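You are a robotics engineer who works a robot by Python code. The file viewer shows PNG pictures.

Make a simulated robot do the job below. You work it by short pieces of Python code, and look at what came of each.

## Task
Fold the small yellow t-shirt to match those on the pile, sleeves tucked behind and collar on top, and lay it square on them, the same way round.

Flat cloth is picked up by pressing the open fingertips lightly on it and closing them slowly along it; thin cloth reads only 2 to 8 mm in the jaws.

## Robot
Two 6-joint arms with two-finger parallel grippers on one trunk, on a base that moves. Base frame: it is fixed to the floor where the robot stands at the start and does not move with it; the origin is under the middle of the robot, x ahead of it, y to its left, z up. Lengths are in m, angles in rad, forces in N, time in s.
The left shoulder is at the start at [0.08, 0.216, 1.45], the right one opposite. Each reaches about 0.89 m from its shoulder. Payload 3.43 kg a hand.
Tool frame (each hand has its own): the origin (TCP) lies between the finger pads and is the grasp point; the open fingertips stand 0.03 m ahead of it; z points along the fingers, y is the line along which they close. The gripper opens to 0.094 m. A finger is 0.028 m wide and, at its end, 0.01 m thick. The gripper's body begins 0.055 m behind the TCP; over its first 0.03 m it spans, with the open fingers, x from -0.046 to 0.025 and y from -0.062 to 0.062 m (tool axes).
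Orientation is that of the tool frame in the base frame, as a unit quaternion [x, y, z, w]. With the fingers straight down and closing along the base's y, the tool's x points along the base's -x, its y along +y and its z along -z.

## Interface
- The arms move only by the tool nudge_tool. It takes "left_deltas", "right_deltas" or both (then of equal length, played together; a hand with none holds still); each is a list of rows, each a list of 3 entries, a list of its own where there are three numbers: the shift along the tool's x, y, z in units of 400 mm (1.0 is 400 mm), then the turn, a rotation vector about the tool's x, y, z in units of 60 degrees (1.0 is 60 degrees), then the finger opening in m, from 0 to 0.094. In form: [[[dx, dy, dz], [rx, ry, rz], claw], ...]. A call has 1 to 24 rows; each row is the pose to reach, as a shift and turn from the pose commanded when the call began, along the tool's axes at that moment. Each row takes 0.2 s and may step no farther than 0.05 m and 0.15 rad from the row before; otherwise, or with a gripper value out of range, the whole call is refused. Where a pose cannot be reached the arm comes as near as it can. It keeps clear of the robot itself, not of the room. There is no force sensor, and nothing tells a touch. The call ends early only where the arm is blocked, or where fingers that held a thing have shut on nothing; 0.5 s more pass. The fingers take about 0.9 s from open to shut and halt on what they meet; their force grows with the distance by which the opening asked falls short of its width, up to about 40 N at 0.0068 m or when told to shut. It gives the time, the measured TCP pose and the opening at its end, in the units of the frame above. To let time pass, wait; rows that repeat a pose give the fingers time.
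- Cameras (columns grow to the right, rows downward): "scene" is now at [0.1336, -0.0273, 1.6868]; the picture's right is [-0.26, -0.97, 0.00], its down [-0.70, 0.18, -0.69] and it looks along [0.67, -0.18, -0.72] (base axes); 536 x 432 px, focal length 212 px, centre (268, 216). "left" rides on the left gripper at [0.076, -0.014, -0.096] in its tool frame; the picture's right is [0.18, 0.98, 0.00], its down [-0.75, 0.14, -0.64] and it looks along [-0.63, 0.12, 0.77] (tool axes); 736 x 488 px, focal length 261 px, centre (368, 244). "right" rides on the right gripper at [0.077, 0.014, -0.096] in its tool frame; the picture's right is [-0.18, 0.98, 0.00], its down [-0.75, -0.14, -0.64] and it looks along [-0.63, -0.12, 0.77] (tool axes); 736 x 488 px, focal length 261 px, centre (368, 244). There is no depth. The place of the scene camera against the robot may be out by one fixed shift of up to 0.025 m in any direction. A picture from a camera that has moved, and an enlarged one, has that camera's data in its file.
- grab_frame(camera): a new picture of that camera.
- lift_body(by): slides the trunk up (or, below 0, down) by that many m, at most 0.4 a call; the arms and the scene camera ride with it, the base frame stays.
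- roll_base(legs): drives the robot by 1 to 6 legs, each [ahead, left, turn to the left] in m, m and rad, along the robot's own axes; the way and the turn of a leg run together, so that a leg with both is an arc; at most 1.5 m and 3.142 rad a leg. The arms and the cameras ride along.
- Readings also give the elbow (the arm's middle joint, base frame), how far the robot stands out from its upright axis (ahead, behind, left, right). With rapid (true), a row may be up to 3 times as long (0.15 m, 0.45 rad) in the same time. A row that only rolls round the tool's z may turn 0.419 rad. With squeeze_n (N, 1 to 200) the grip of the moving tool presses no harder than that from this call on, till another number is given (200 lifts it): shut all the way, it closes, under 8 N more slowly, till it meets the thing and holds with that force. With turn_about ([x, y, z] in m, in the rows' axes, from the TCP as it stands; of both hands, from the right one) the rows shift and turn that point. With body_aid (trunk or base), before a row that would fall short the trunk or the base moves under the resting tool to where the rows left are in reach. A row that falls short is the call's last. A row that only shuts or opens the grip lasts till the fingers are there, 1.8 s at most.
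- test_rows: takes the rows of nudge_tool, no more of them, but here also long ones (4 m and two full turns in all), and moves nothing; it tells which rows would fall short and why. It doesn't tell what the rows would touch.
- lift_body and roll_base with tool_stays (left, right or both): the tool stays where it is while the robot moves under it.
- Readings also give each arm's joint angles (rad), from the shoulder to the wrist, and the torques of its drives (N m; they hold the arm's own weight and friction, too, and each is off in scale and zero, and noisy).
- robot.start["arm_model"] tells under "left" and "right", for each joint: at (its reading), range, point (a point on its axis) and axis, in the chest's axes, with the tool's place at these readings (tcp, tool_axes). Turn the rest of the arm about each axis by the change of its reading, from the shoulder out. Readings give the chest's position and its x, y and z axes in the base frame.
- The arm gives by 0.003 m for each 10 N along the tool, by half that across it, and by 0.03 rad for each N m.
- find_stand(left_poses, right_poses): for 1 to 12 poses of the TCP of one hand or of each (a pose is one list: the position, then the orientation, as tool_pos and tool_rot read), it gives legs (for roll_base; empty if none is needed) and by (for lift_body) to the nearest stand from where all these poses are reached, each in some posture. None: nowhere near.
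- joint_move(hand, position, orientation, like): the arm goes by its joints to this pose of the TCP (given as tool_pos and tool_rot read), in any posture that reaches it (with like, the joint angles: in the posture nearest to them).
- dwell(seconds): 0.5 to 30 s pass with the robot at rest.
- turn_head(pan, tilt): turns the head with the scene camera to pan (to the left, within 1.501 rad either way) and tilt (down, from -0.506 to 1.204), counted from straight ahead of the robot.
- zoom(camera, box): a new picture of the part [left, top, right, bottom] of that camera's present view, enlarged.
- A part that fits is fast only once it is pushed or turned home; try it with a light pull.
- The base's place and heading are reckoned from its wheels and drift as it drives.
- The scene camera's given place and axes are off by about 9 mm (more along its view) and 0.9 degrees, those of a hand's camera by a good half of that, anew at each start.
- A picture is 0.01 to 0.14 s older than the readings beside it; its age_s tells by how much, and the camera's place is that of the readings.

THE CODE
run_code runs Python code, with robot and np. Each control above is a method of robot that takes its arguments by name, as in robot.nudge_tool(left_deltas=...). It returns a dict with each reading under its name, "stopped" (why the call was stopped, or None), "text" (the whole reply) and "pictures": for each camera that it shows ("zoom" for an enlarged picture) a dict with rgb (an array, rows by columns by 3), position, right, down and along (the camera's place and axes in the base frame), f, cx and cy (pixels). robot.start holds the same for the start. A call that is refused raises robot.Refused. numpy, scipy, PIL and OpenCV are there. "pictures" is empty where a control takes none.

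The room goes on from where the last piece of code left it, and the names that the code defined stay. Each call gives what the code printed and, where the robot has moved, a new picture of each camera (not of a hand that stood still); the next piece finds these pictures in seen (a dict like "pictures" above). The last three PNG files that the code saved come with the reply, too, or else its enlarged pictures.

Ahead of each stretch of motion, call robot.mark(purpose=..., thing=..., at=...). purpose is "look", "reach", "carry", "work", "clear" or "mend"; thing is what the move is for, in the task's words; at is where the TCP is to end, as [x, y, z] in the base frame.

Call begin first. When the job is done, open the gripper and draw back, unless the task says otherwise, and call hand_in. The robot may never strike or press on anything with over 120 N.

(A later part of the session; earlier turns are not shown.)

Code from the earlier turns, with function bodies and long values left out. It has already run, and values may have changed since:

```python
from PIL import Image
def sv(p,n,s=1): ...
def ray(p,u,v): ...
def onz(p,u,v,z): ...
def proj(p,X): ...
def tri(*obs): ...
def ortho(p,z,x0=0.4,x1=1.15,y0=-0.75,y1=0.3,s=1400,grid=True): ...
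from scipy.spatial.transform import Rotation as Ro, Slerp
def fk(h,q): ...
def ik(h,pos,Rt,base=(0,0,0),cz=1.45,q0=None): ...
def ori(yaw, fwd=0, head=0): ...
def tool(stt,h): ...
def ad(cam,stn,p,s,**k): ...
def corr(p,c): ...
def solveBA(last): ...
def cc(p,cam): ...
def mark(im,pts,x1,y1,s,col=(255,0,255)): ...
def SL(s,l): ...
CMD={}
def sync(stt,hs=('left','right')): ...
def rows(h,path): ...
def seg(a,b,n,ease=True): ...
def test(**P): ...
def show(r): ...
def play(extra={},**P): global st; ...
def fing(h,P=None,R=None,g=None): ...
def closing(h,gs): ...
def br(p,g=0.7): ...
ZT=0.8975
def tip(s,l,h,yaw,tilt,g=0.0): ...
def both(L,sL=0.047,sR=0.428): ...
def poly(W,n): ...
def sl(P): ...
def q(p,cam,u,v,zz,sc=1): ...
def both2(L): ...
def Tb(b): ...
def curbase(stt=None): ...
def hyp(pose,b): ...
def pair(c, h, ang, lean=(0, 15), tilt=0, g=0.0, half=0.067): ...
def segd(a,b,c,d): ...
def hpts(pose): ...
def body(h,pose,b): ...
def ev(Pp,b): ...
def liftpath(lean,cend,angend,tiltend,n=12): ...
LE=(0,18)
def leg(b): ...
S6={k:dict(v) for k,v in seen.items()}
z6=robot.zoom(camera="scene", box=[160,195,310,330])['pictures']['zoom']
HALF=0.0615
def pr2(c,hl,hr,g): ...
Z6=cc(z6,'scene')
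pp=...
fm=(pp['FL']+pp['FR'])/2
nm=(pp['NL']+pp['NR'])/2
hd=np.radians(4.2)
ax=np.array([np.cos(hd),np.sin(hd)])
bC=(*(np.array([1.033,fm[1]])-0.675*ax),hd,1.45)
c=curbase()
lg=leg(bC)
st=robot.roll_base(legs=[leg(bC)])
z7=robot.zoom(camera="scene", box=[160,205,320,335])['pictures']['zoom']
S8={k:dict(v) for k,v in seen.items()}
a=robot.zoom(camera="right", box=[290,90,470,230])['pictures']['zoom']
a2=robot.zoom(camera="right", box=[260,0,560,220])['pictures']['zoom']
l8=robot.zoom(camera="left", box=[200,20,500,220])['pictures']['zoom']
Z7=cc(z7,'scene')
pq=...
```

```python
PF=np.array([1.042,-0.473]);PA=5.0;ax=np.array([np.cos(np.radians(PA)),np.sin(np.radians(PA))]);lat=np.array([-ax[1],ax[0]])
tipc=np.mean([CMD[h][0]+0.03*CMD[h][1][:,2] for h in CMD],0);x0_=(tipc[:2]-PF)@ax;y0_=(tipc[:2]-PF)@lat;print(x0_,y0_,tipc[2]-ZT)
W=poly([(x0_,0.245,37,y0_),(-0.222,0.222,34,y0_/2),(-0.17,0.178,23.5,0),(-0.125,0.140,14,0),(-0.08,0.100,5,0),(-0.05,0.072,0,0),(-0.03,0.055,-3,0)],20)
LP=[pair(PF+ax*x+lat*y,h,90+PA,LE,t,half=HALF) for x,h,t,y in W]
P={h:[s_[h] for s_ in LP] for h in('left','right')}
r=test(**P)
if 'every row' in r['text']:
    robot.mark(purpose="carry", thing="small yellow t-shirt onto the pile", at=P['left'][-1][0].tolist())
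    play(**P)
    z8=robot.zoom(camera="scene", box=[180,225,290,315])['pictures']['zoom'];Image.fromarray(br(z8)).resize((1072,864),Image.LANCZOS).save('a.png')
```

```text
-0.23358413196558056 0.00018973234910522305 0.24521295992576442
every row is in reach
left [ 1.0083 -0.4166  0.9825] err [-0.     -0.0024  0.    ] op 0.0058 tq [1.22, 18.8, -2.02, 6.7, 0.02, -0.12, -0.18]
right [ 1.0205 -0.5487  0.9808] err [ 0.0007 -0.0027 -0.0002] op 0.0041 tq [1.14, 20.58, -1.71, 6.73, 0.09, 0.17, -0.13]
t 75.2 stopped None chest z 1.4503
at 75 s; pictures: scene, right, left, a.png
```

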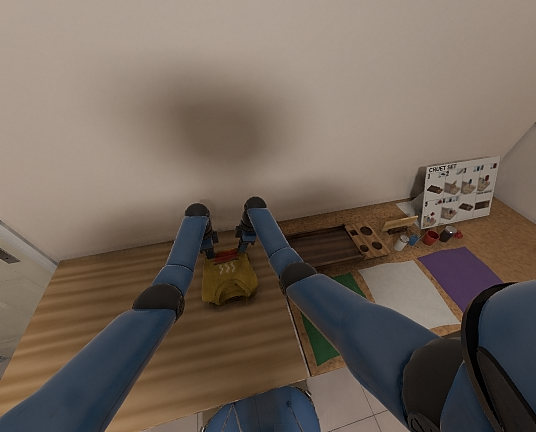

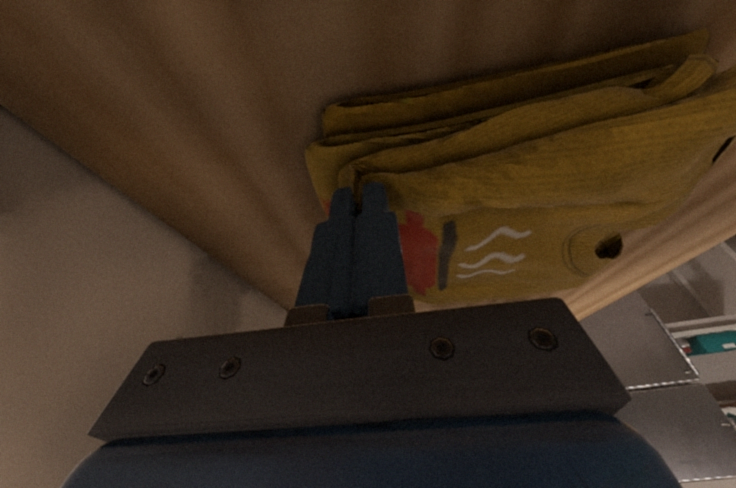

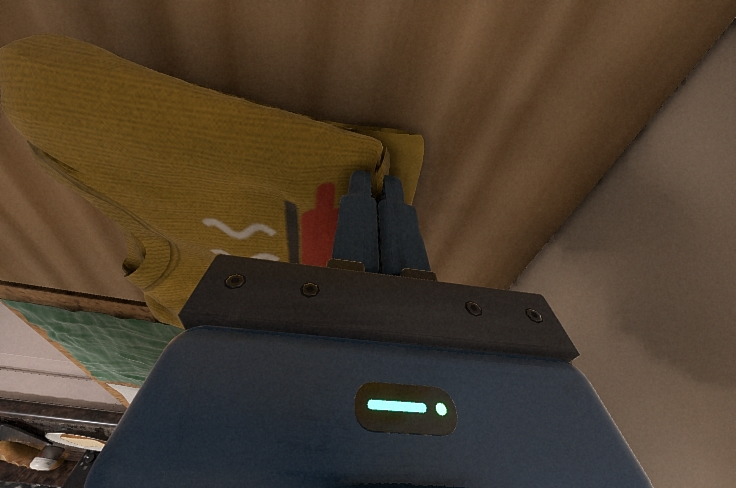

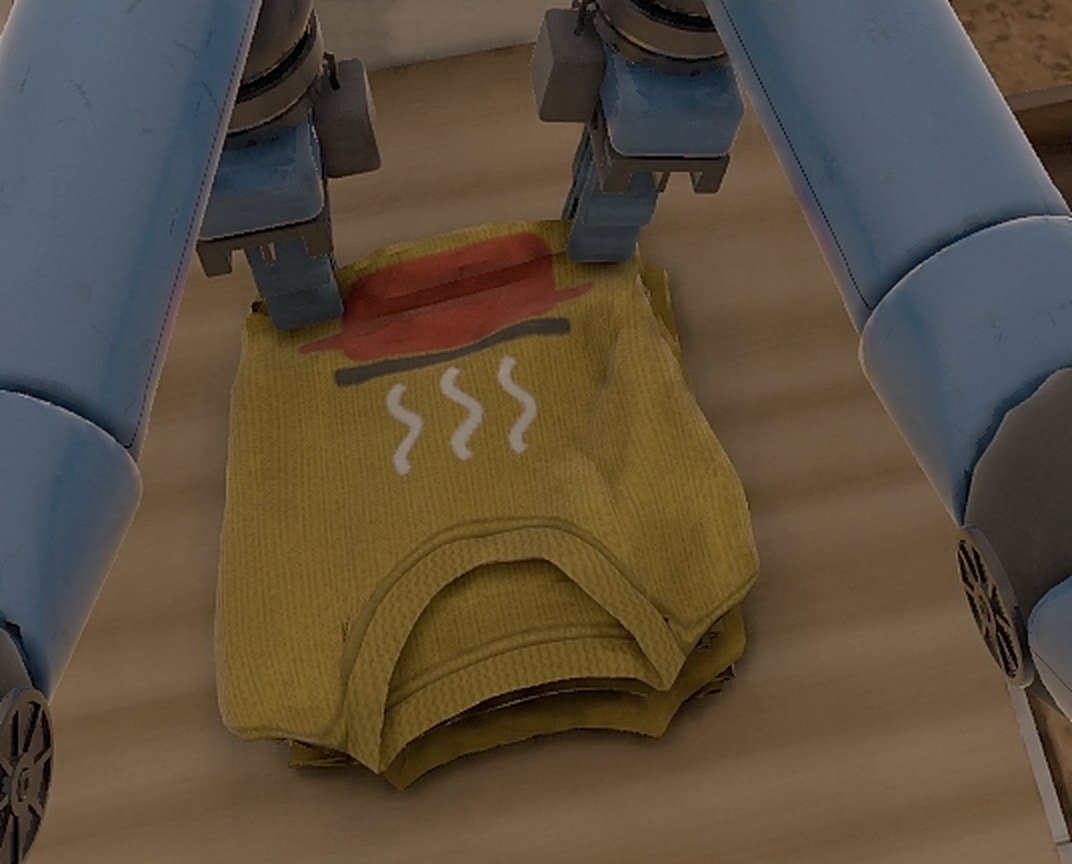

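```python
S9={k:dict(v) for k,v in seen.items()}
Z8=cc(z8,'scene');L9=cc(S9['left'],'left');R9=cc(S9['right'],'right')
def pl_(P): return np.array([(P[:2]-PF)@ax,(P[:2]-PF)@lat,P[2]]).round(4)
print('pile pts',[pl_(onz(Z8,u/2,v/2,zz)) for u,v,zz in((290,766,.897),(402,790,.901),(658,738,.901),(668,268,.922))])
for zz in(0.93,0.945): print(zz,[pl_(onz(Z8,u/2,v/2,zz)) for u,v in((228,733),(216,600),(228,430),(246,320),(380,772),(668,689),(758,572),(738,475),(690,385),(640,262))])
print('left collar tip',tri((Z8,380/2,772/2),(L9,29,144)),'right tip',tri((Z8,668/2,689/2),(L9,124,270)))
print('left cam edge',[pl_(onz(L9,u,v,0.94)) for u,v in((0,48),(45,35),(100,48),(170,78),(260,103),(378,140))], 'pile FL',pl_(onz(L9,423,135,0.922)))
print('right cam pile',[pl_(onz(R9,u,v,zz)) for u,v,zz in((305,152,0.922),(323,106,0.903),(706,30,0.90))])
a=robot.zoom(camera="right", box=[290,10,736,306])['pictures']['zoom']
b_=robot.zoom(camera="left", box=[0,20,446,316])['pictures']['zoom']
Image.fromarray(br(a,.55)).resize((1325,878),Image.LANCZOS).save('a.png');Image.fromarray(br(b_,.55)).resize((1325,878),Image.LANCZOS).save('b.png')
pile=[(0,0.085),(0,-0.085),(-0.197,-0.088),(-0.216,-0.05),(-0.216,0.05),(-0.197,0.088)]
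im=mark(ortho(Z8,0.942,x0=0.78,x1=1.08,y0=-0.62,y1=-0.34,s=3000),[PF+ax*x+lat*y for x,y in pile],1.08,-0.34,3000)
Image.fromarray(br({'rgb':im})).save('c.png')
```

```text
pile pts [array([-0.2026,  0.0872,  0.897 ]), array([-0.2239,  0.0455,  0.901 ]), array([-0.228 , -0.0528,  0.901 ]), array([-0.0294, -0.0946,  0.922 ])]
0.93 [array([-0.1991,  0.1033,  0.93  ]), array([-0.1446,  0.1061,  0.93  ]), array([-0.0696,  0.0989,  0.93  ]), array([-0.0168,  0.0894,  0.93  ]), array([-0.2275,  0.0493,  0.93  ]), array([-0.2226, -0.0597,  0.93  ]), array([-0.1848, -0.1028,  0.93  ]), array([-0.1415, -0.1037,  0.93  ]), array([-0.0955, -0.0925,  0.93  ]), array([-0.0287, -0.0826,  0.93  ])]
0.945 [array([-0.2061,  0.1003,  0.945 ]), array([-0.1527,  0.103 ,  0.945 ]), array([-0.0792,  0.0959,  0.945 ]), array([-0.0274,  0.0866,  0.945 ]), array([-0.234 ,  0.0473,  0.945 ]), array([-0.2291, -0.0595,  0.945 ]), array([-0.1921, -0.1018,  0.945 ]), array([-0.1497, -0.1027,  0.945 ]), array([-0.1045, -0.0917,  0.945 ]), array([-0.0391, -0.0819,  0.945 ])]
left collar tip (array([ 0.8057, -0.4476,  0.9447]), [0.0015386551179894805, 0.001538655117989489]) right tip (array([ 0.8221, -0.5539,  0.9422]), [0.0025219038134519744, 0.002521903813452073])
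left cam edge [array([-0.2216,  0.0917,  0.94  ]), array([-0.1959,  0.1015,  0.94  ]), array([-0.1719,  0.1012,  0.94  ]), array([-0.1421,  0.0947,  0.94  ]), array([-0.0982,  0.0921,  0.94  ]), array([-0.0347,  0.0861,  0.94  ])] pile FL [-0.008   0.0885  0.922 ]
right cam pile [array([-0.0036, -0.0825,  0.922 ]), array([-0.0175, -0.0937,  0.903 ]), array([-0.2114, -0.0853,  0.9   ])]
at 79 s; pictures: a.png, b.png, c.png
```

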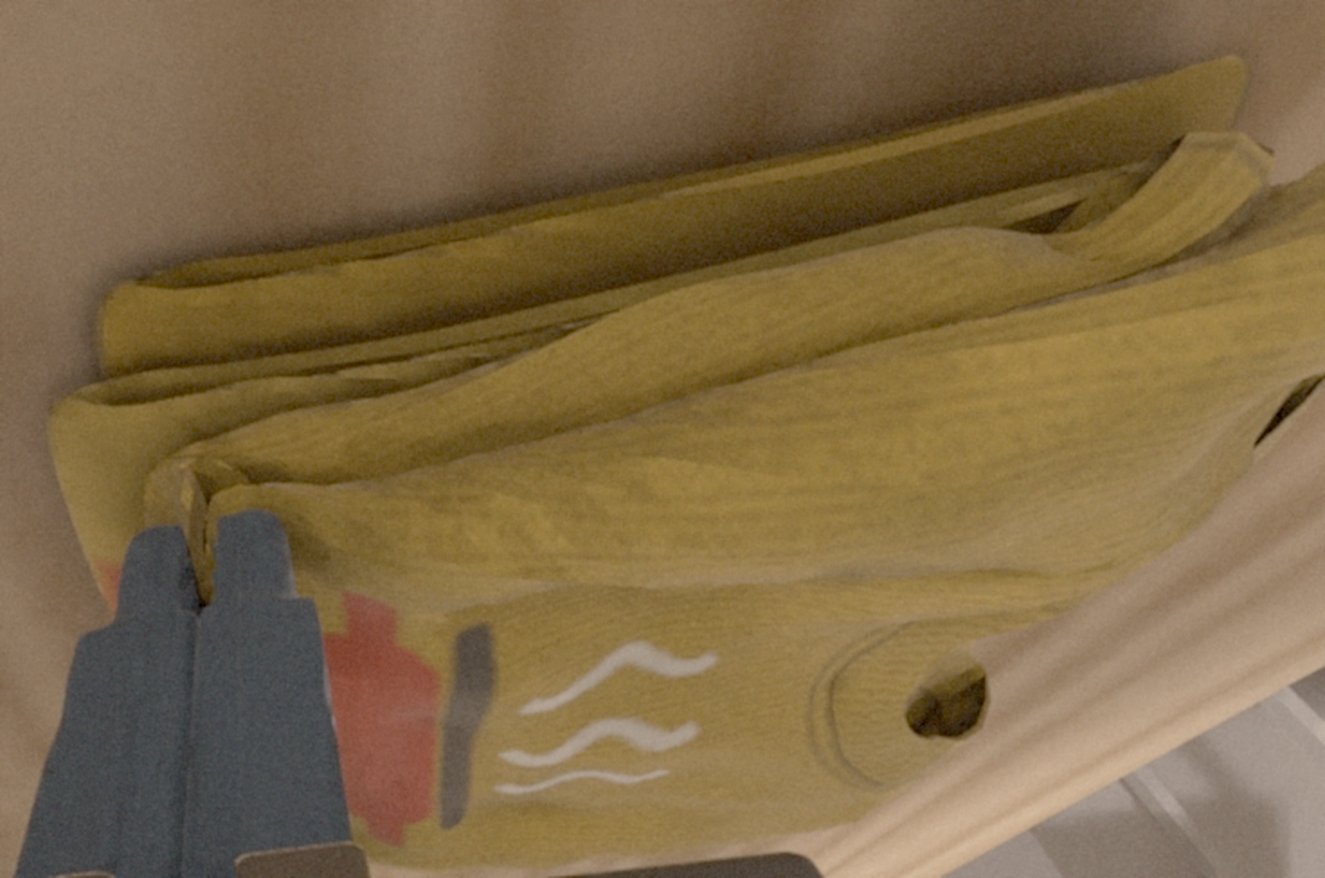

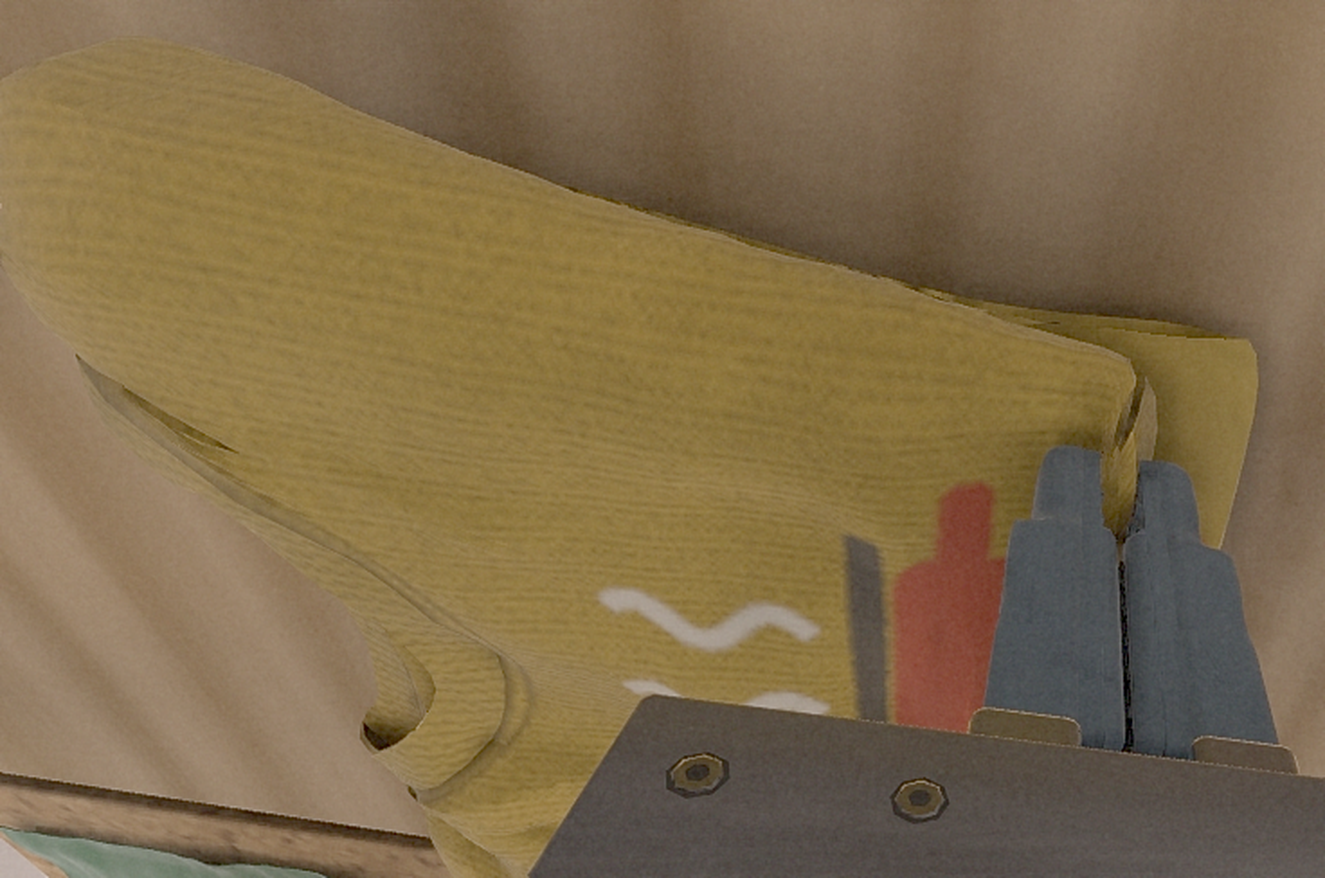

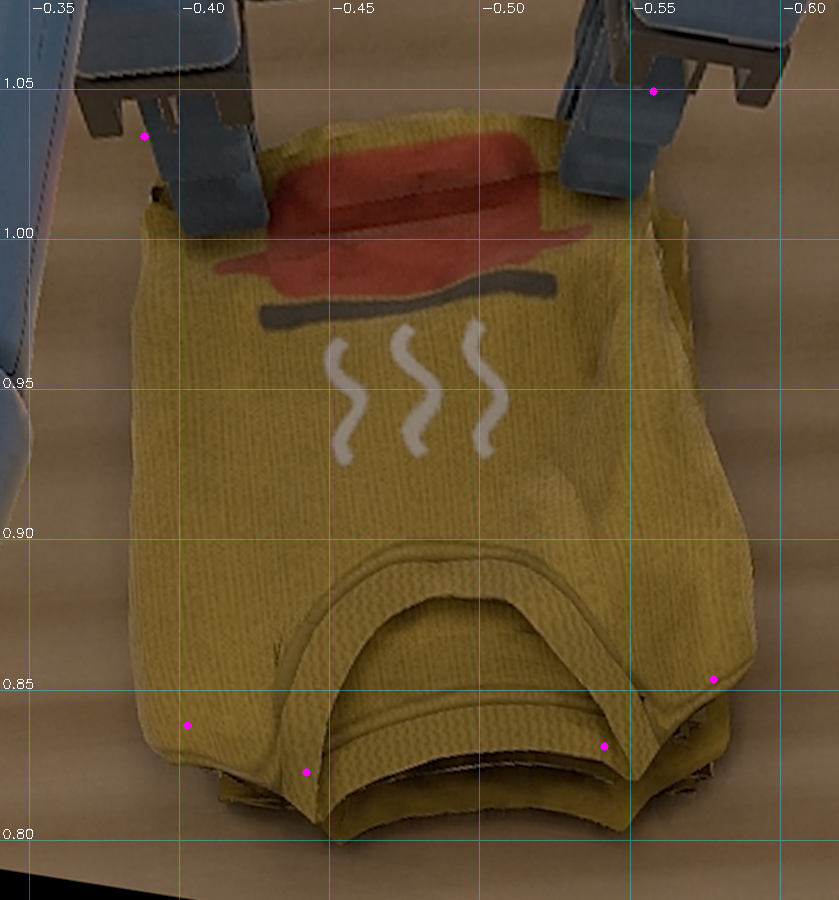

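```python
W=[(-0.026,0.052,-3,0),(-0.022,0.050,-3,0),(-0.019,0.049,-3,0),(-0.016,0.049,-2,0.032),(-0.012,0.049,-1,0.032),(-0.008,0.050,0,0.032),(-0.005,0.053,1,0.032),(-0.003,0.060,2,0.036),(-0.002,0.072,3,0.04),(-0.004,0.090,4,0.046),(-0.010,0.110,6,0.046)]
LP=[pair(PF+ax*x+lat*0.001,h,90+PA,LE,t,g=g,half=HALF) for x,h,t,g in W]
P={h:[s_[h] for s_ in LP] for h in('left','right')}
r=test(**P)
if 'every row' in r['text']:
    robot.mark(purpose="clear", thing="small yellow t-shirt on the pile", at=P['left'][-1][0].tolist())
    play(**P)
    z9=robot.zoom(camera="scene", box=[180,225,290,315])['pictures']['zoom'];Image.fromarray(br(z9)).resize((1072,864),Image.LANCZOS).save('a.png')
    Z9=cc(z9,'scene')
    im=mark(ortho(Z9,0.942,x0=0.78,x1=1.08,y0=-0.62,y1=-0.34,s=3000),[PF+ax*x+lat*y for x,y in pile],1.08,-0.34,3000)
    Image.fromarray(br({'rgb':im})).save('c.png')
```

```text
every row is in reach
left [ 1.0234 -0.4136  1.0373] err [-0.0001 -0.0017 -0.    ] op 0.0458 tq [0.78, 18.67, -1.97, 6.45, 0.1, 0.24, -0.2]
right [ 1.0358 -0.5451  1.0362] err [ 0.0007 -0.0015  0.0003] op 0.0461 tq [0.29, 20.61, -1.25, 6.99, 0.17, 0.18, -0.14]
t 86.2 stopped None chest z 1.4503
at 86 s; pictures: scene, right, left, a.png, c.png
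```

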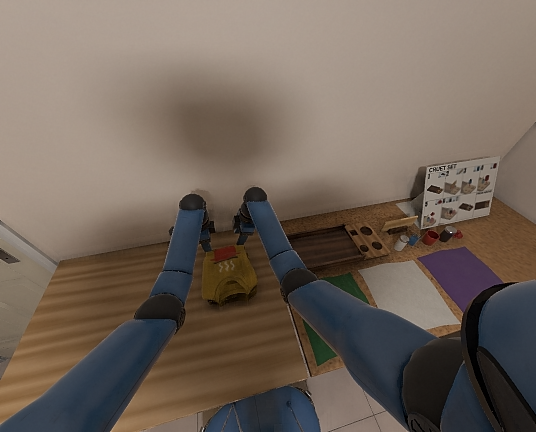

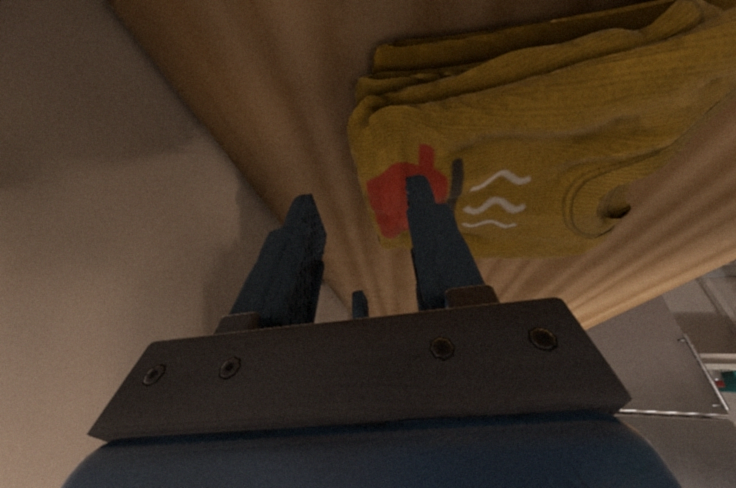

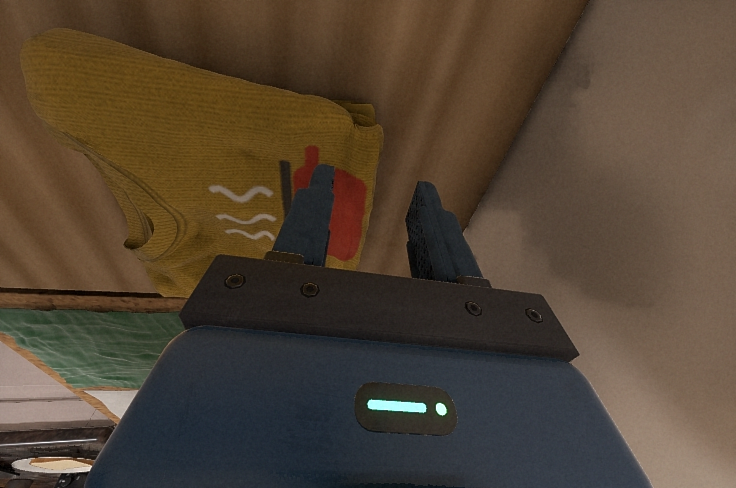

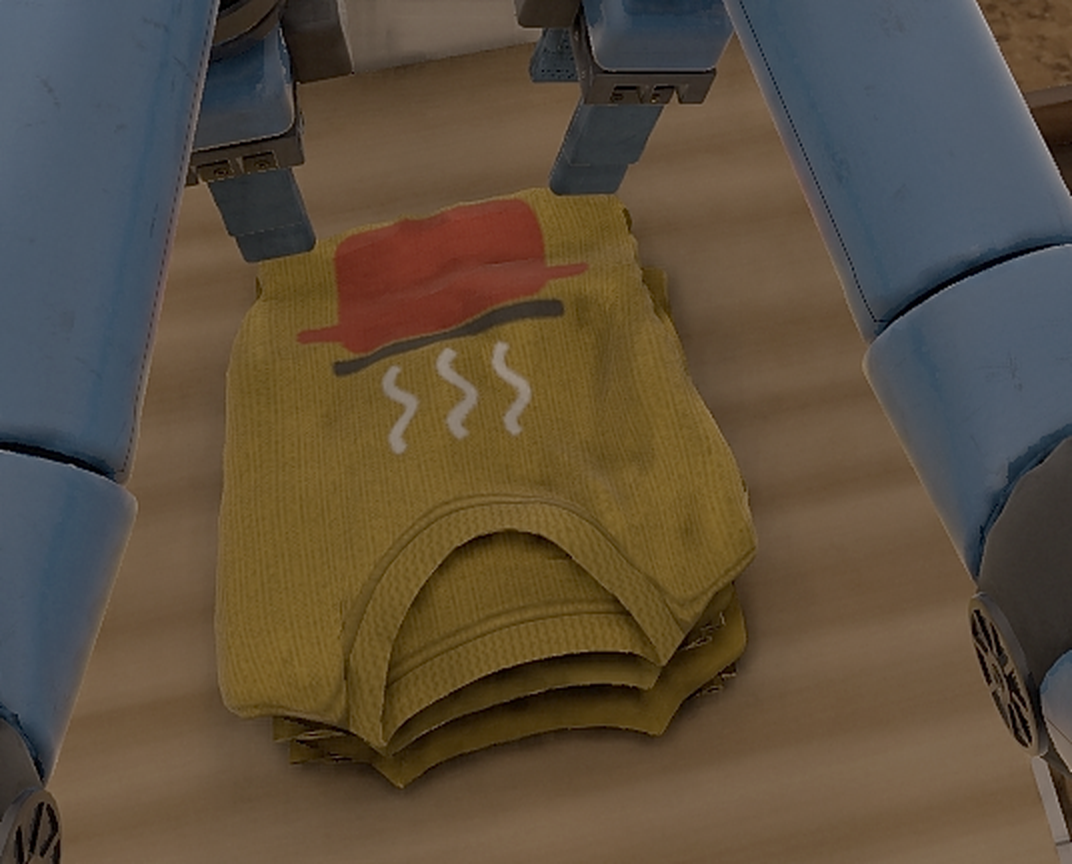

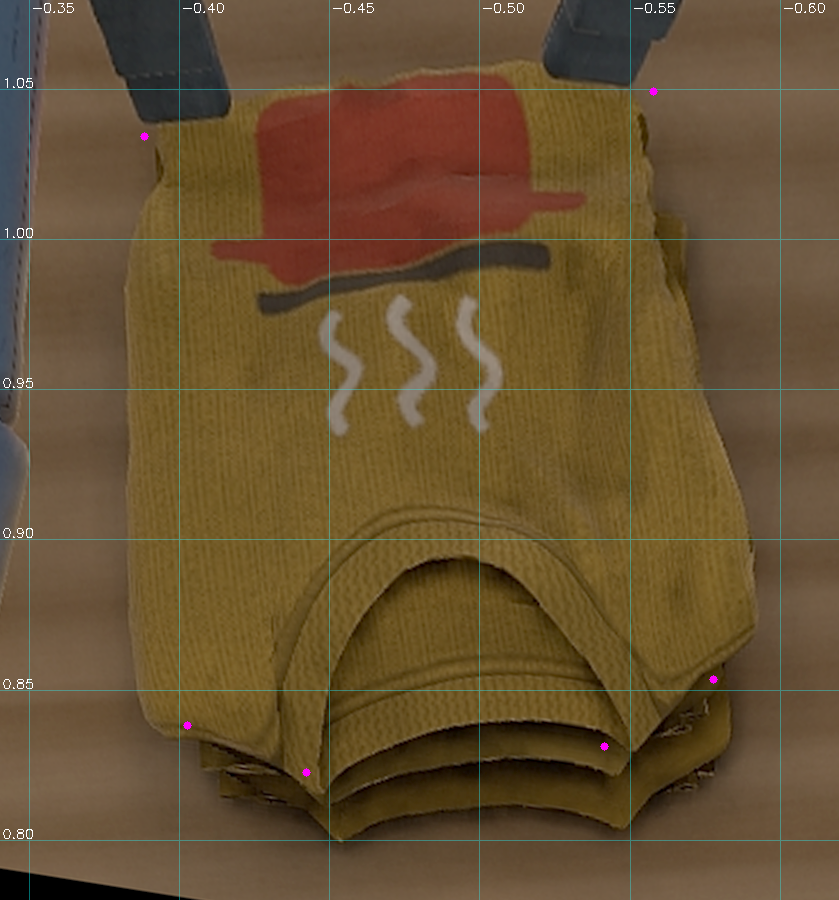

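```python
SA={k:dict(v) for k,v in seen.items()}
LA=cc(SA['left'],'left');RA=cc(SA['right'],'right')
for n,o in dict(steamL=[(Z9,399/2,451/2),(LA,209,187),(RA,465,223)],steamM=[(Z9,463/2,436/2),(LA,216,216),(RA,524,206)],steamR=[(Z9,516/2,433/2),(LA,225,232),(RA,529,178)],lidL=[(Z9,333/2,370/2),(LA,284,160)],lidR=[(Z9,563/2,307/2),(RA,458,159)],hL=[(Z9,297/2,336/2),(LA,312,145)],hR=[(Z9,586/2,268/2),(RA,426,145)],tipR=[(Z9,661/2,665/2),(LA,124,244)]).items():
    if n=='steamL': o=o[:2]
    X,e=tri(*o);print(n,pl_(X),np.round(e,4))
print('outline',[pl_(onz(Z9,u/2,v/2,0.94))[:2] for u,v in((228,708),(216,600),(225,400),(256,300),(300,242),(420,215),(545,188),(622,200),(640,270),(690,385),(745,490),(757,550),(661,665),(386,750))])
print('pile',[pl_(onz(Z9,u/2,v/2,zz))[:2] for u,v,zz in((273,742,.915),(290,766,.899),(386,755,.921),(652,689,.921),(746,645,.908),(668,268,.905))])
print('left cam',[pl_(onz(LA,u,v,zz)) for u,v,zz in((22,60,.94),(60,28,.938),(150,56,.938),(250,82,.938),(345,108,.938),(383,128,.94),(372,200,.94),(374,106,.92))])
a=robot.zoom(camera="right", box=[330,0,736,270])['pictures']['zoom']
b_=robot.zoom(camera="left", box=[0,10,420,300])['pictures']['zoom']
Image.fromarray(br(a,.55)).resize((1325,878),Image.LANCZOS).save('a.png');Image.fromarray(br(b_,.55)).resize((1325,878),Image.LANCZOS).save('b.png')
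zc=robot.zoom(camera="scene", box=[196,270,266,315])['pictures']['zoom'];Image.fromarray(br(zc,.55)).resize((1072,864),Image.LANCZOS).save('c.png')
```

```text
steamL [-0.1185  0.0272  0.9654] [0.0008 0.0008]
steamM [-0.1172  0.0024  0.9651] [0.001  0.0017 0.0017]
steamR [-0.1162 -0.0186  0.9576] [0.0005 0.0018 0.002 ]
lidL [-0.0688  0.0508  0.9564] [0.0003 0.0003]
lidR [-0.0642 -0.0458  0.961 ] [0.0003 0.0003]
hL [-0.0497  0.0644  0.9573] [0.0007 0.0007]
hR [-0.0449 -0.0579  0.9586] [0.0009 0.0009]
tipR [-0.2162 -0.0591  0.939 ] [0.0005 0.0005]
outline [array([-0.1941,  0.1009]), array([-0.1498,  0.1039]), array([-0.0613,  0.0976]), array([-0.0145,  0.0829]), array([0.0116, 0.0625]), array([0.0133, 0.0094]), array([ 0.0145, -0.0472]), array([-0.0006, -0.08  ]), array([-0.0397, -0.0814]), array([-0.1014, -0.092 ]), array([-0.154 , -0.1044]), array([-0.1804, -0.1037]), array([-0.2171, -0.0587]), array([-0.2241,  0.0451])]
pile [array([-0.1996,  0.0898]), array([-0.2033,  0.0867]), array([-0.2176,  0.0477]), array([-0.217 , -0.0539]), array([-0.2028, -0.0933]), array([-0.0177, -0.0956])]
left cam [array([-0.2143,  0.0827,  0.94  ]), array([-0.1885,  0.1016,  0.938 ]), array([-0.1468,  0.0963,  0.938 ]), array([-0.0916,  0.0922,  0.938 ]), array([-0.0297,  0.0869,  0.938 ]), array([-0.0006,  0.0785,  0.94  ]), array([0.0033, 0.0168, 0.94  ]), array([-0.007 ,  0.0873,  0.92  ])]
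at 86 s; pictures: a.png, b.png, c.png
```

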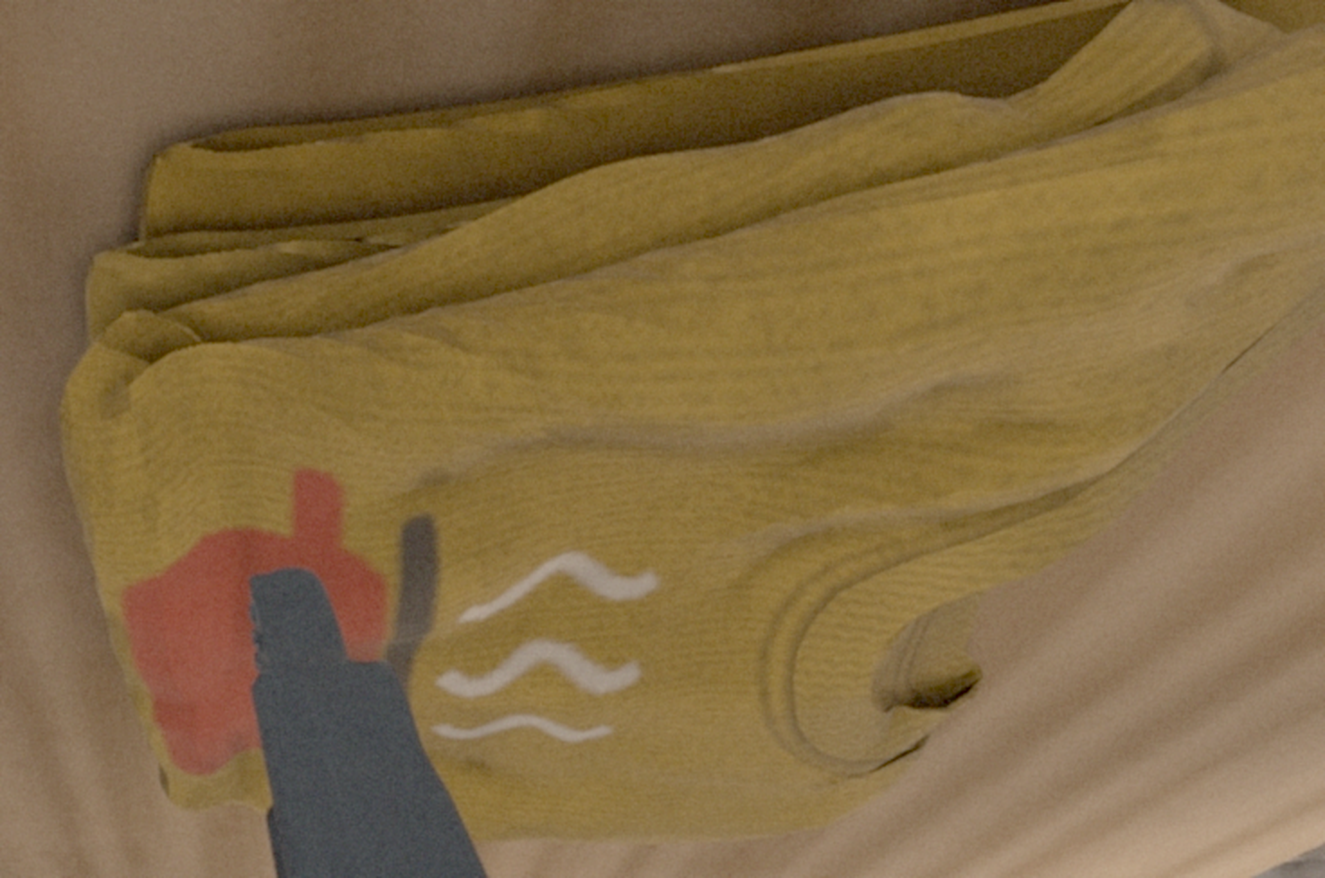

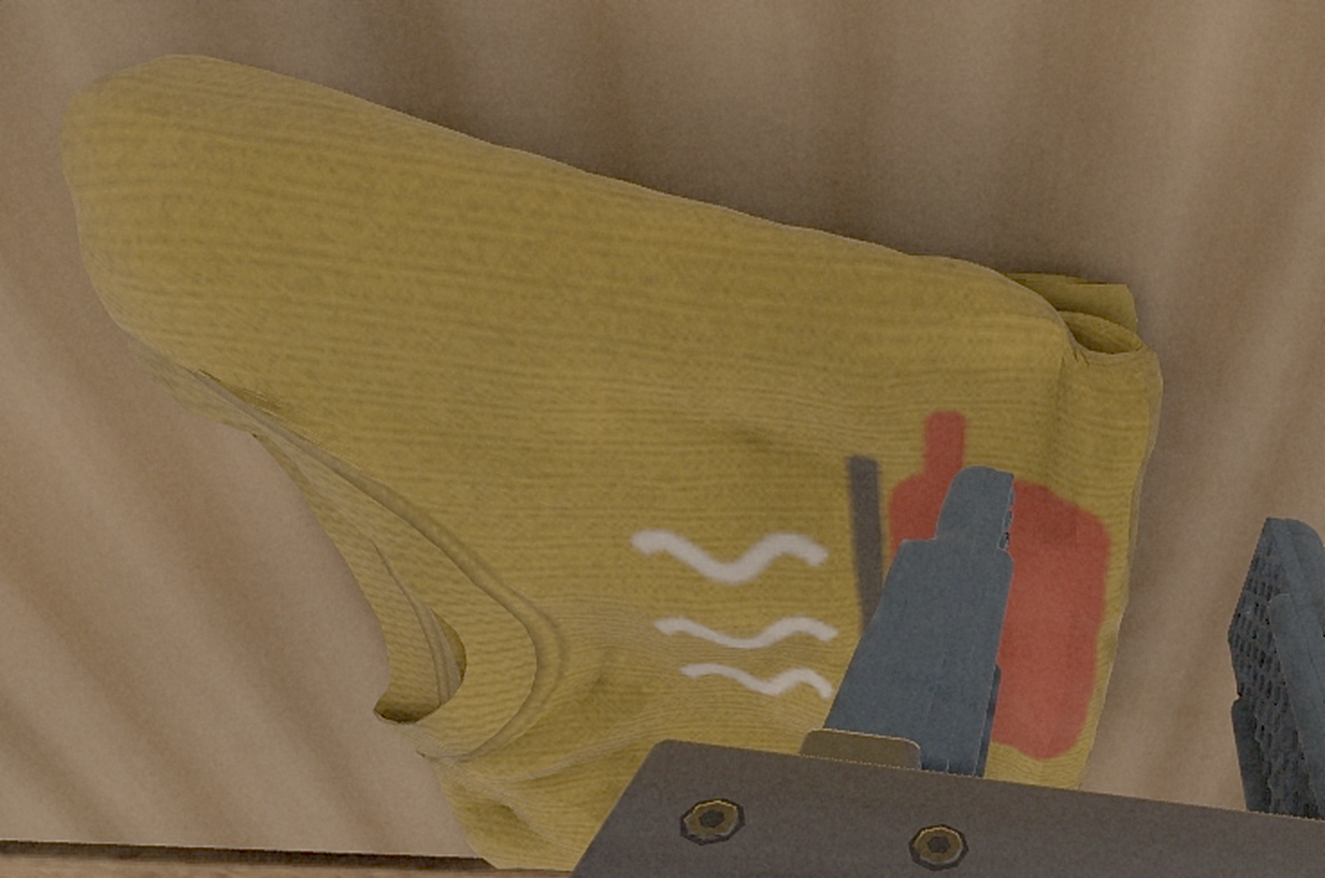

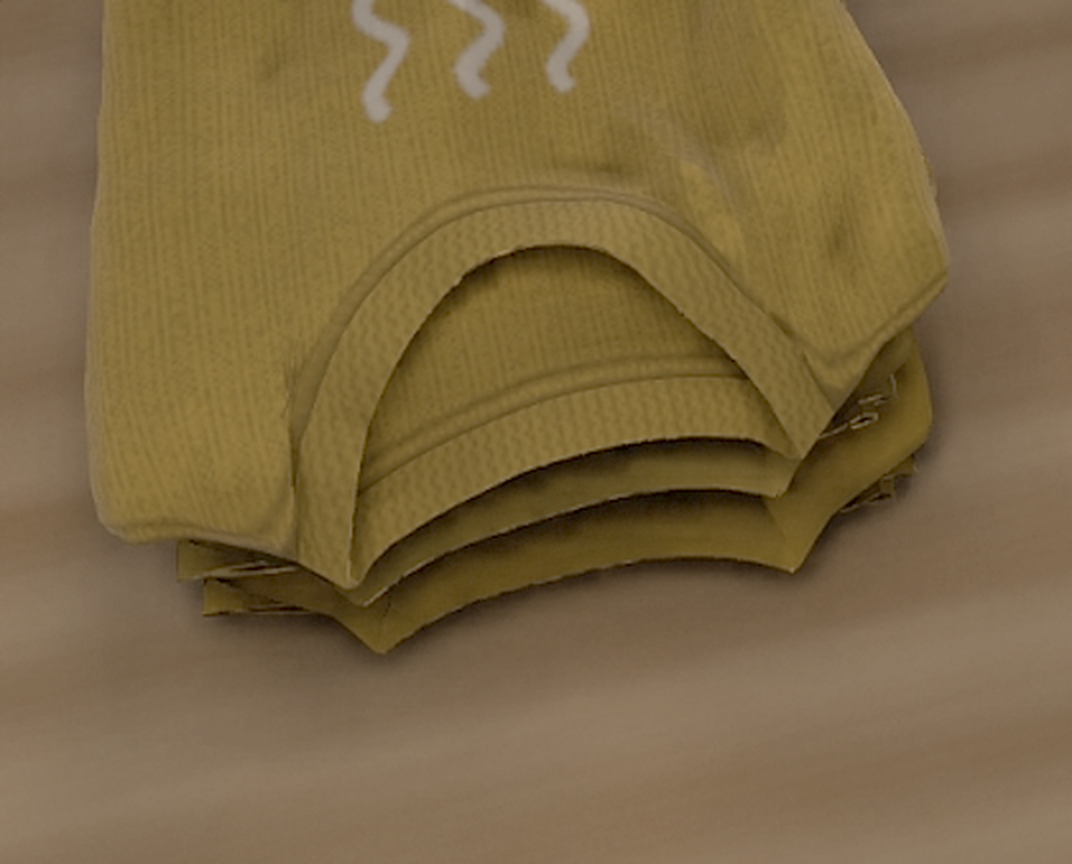

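```python
P={}
for h,sg in(('left',1),('right',-1)):
    R=ori(PA-90*sg,24,PA)
    end=(np.r_[PF+ax*(-0.17)+lat*sg*0.19,ZT+0.185]-0.03*R[:,2],R,0.046)
    P[h]=[(p+[0,0,0.012*np.sin(np.pi*(i+1)/9)],Rr,g) for i,(p,Rr,g) in enumerate(seg(CMD[h],end,9))]
r=test(**P)
if 'every row' in r['text']:
    robot.mark(purpose="clear", thing="small yellow t-shirt on the pile", at=P['left'][-1][0].tolist())
    play(**P)
    zf=robot.zoom(camera="scene", box=[180,225,290,315])['pictures']['zoom'];Image.fromarray(br(zf)).resize((1072,864),Image.LANCZOS).save('a.png')
```

```text
every row is in reach
left [ 0.8439 -0.3016  1.1106] err [-0.     -0.002   0.0007] op 0.0458 tq [0.49, 10.22, -1.94, 5.66, 0.02, 0.59, -0.2]
right [ 0.8775 -0.68    1.1098] err [ 0.0004 -0.0018 -0.0001] op 0.0461 tq [0.26, 11.28, -1.72, 5.37, -0.16, 0.47, -0.24]
t 88.6 stopped None chest z 1.4503
at 89 s; pictures: scene, right, left, a.png
```

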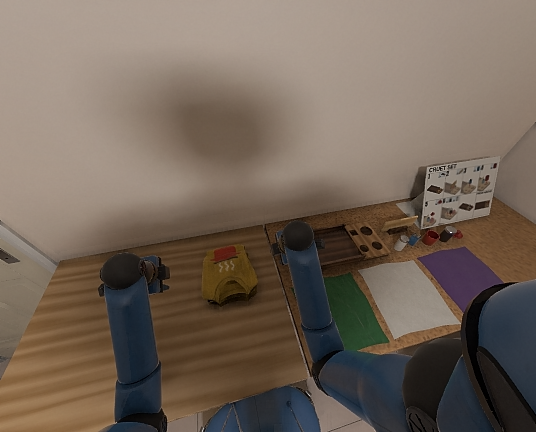

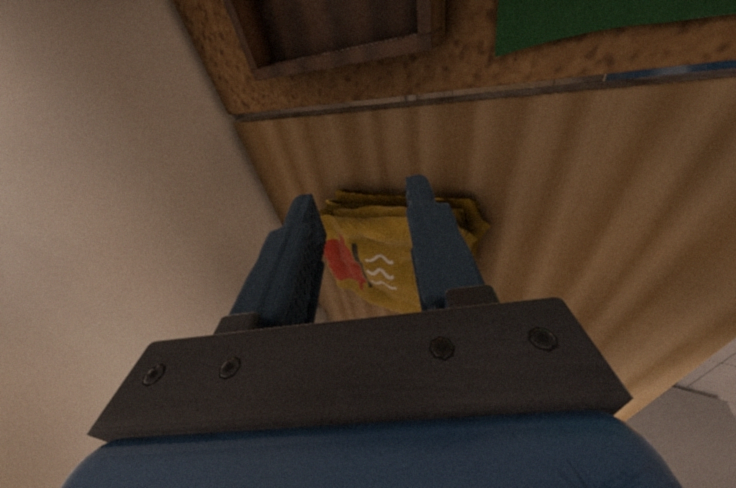

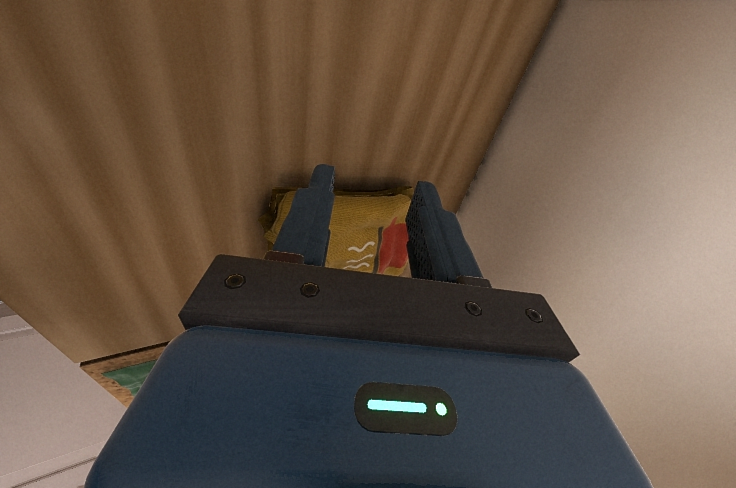

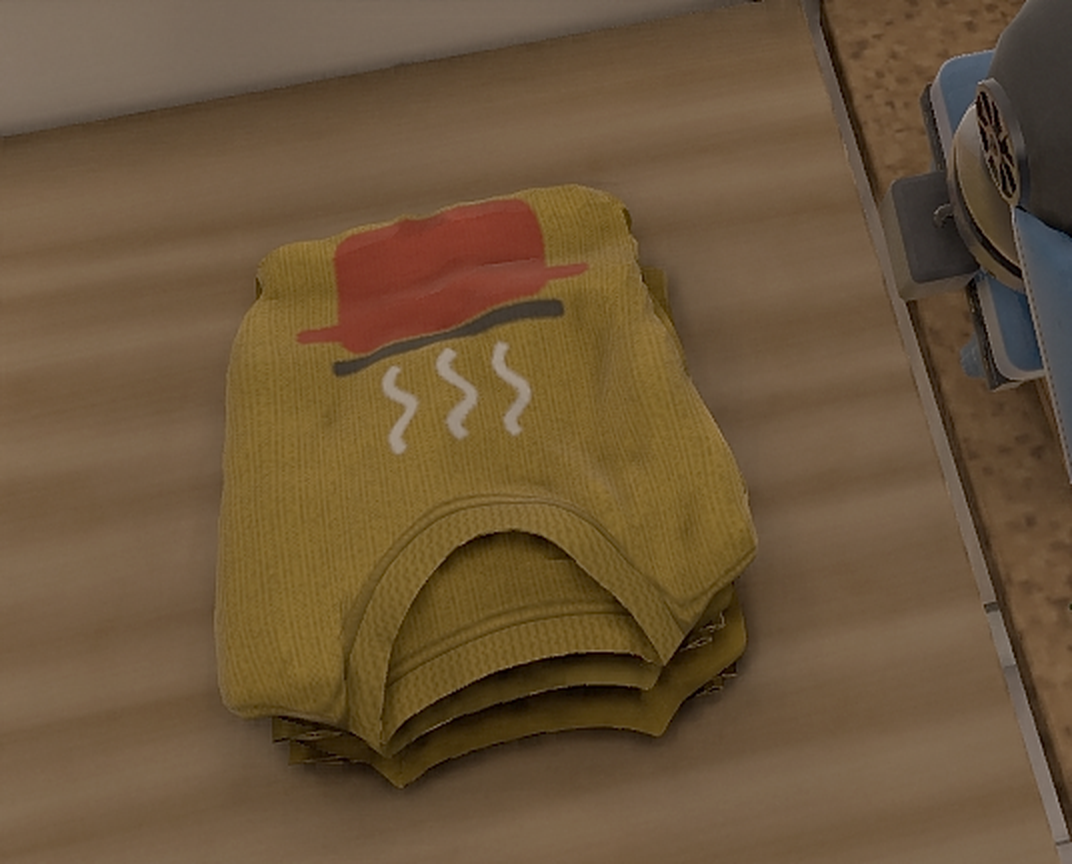

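Request:
hand_in()

```text
Handed in.
```

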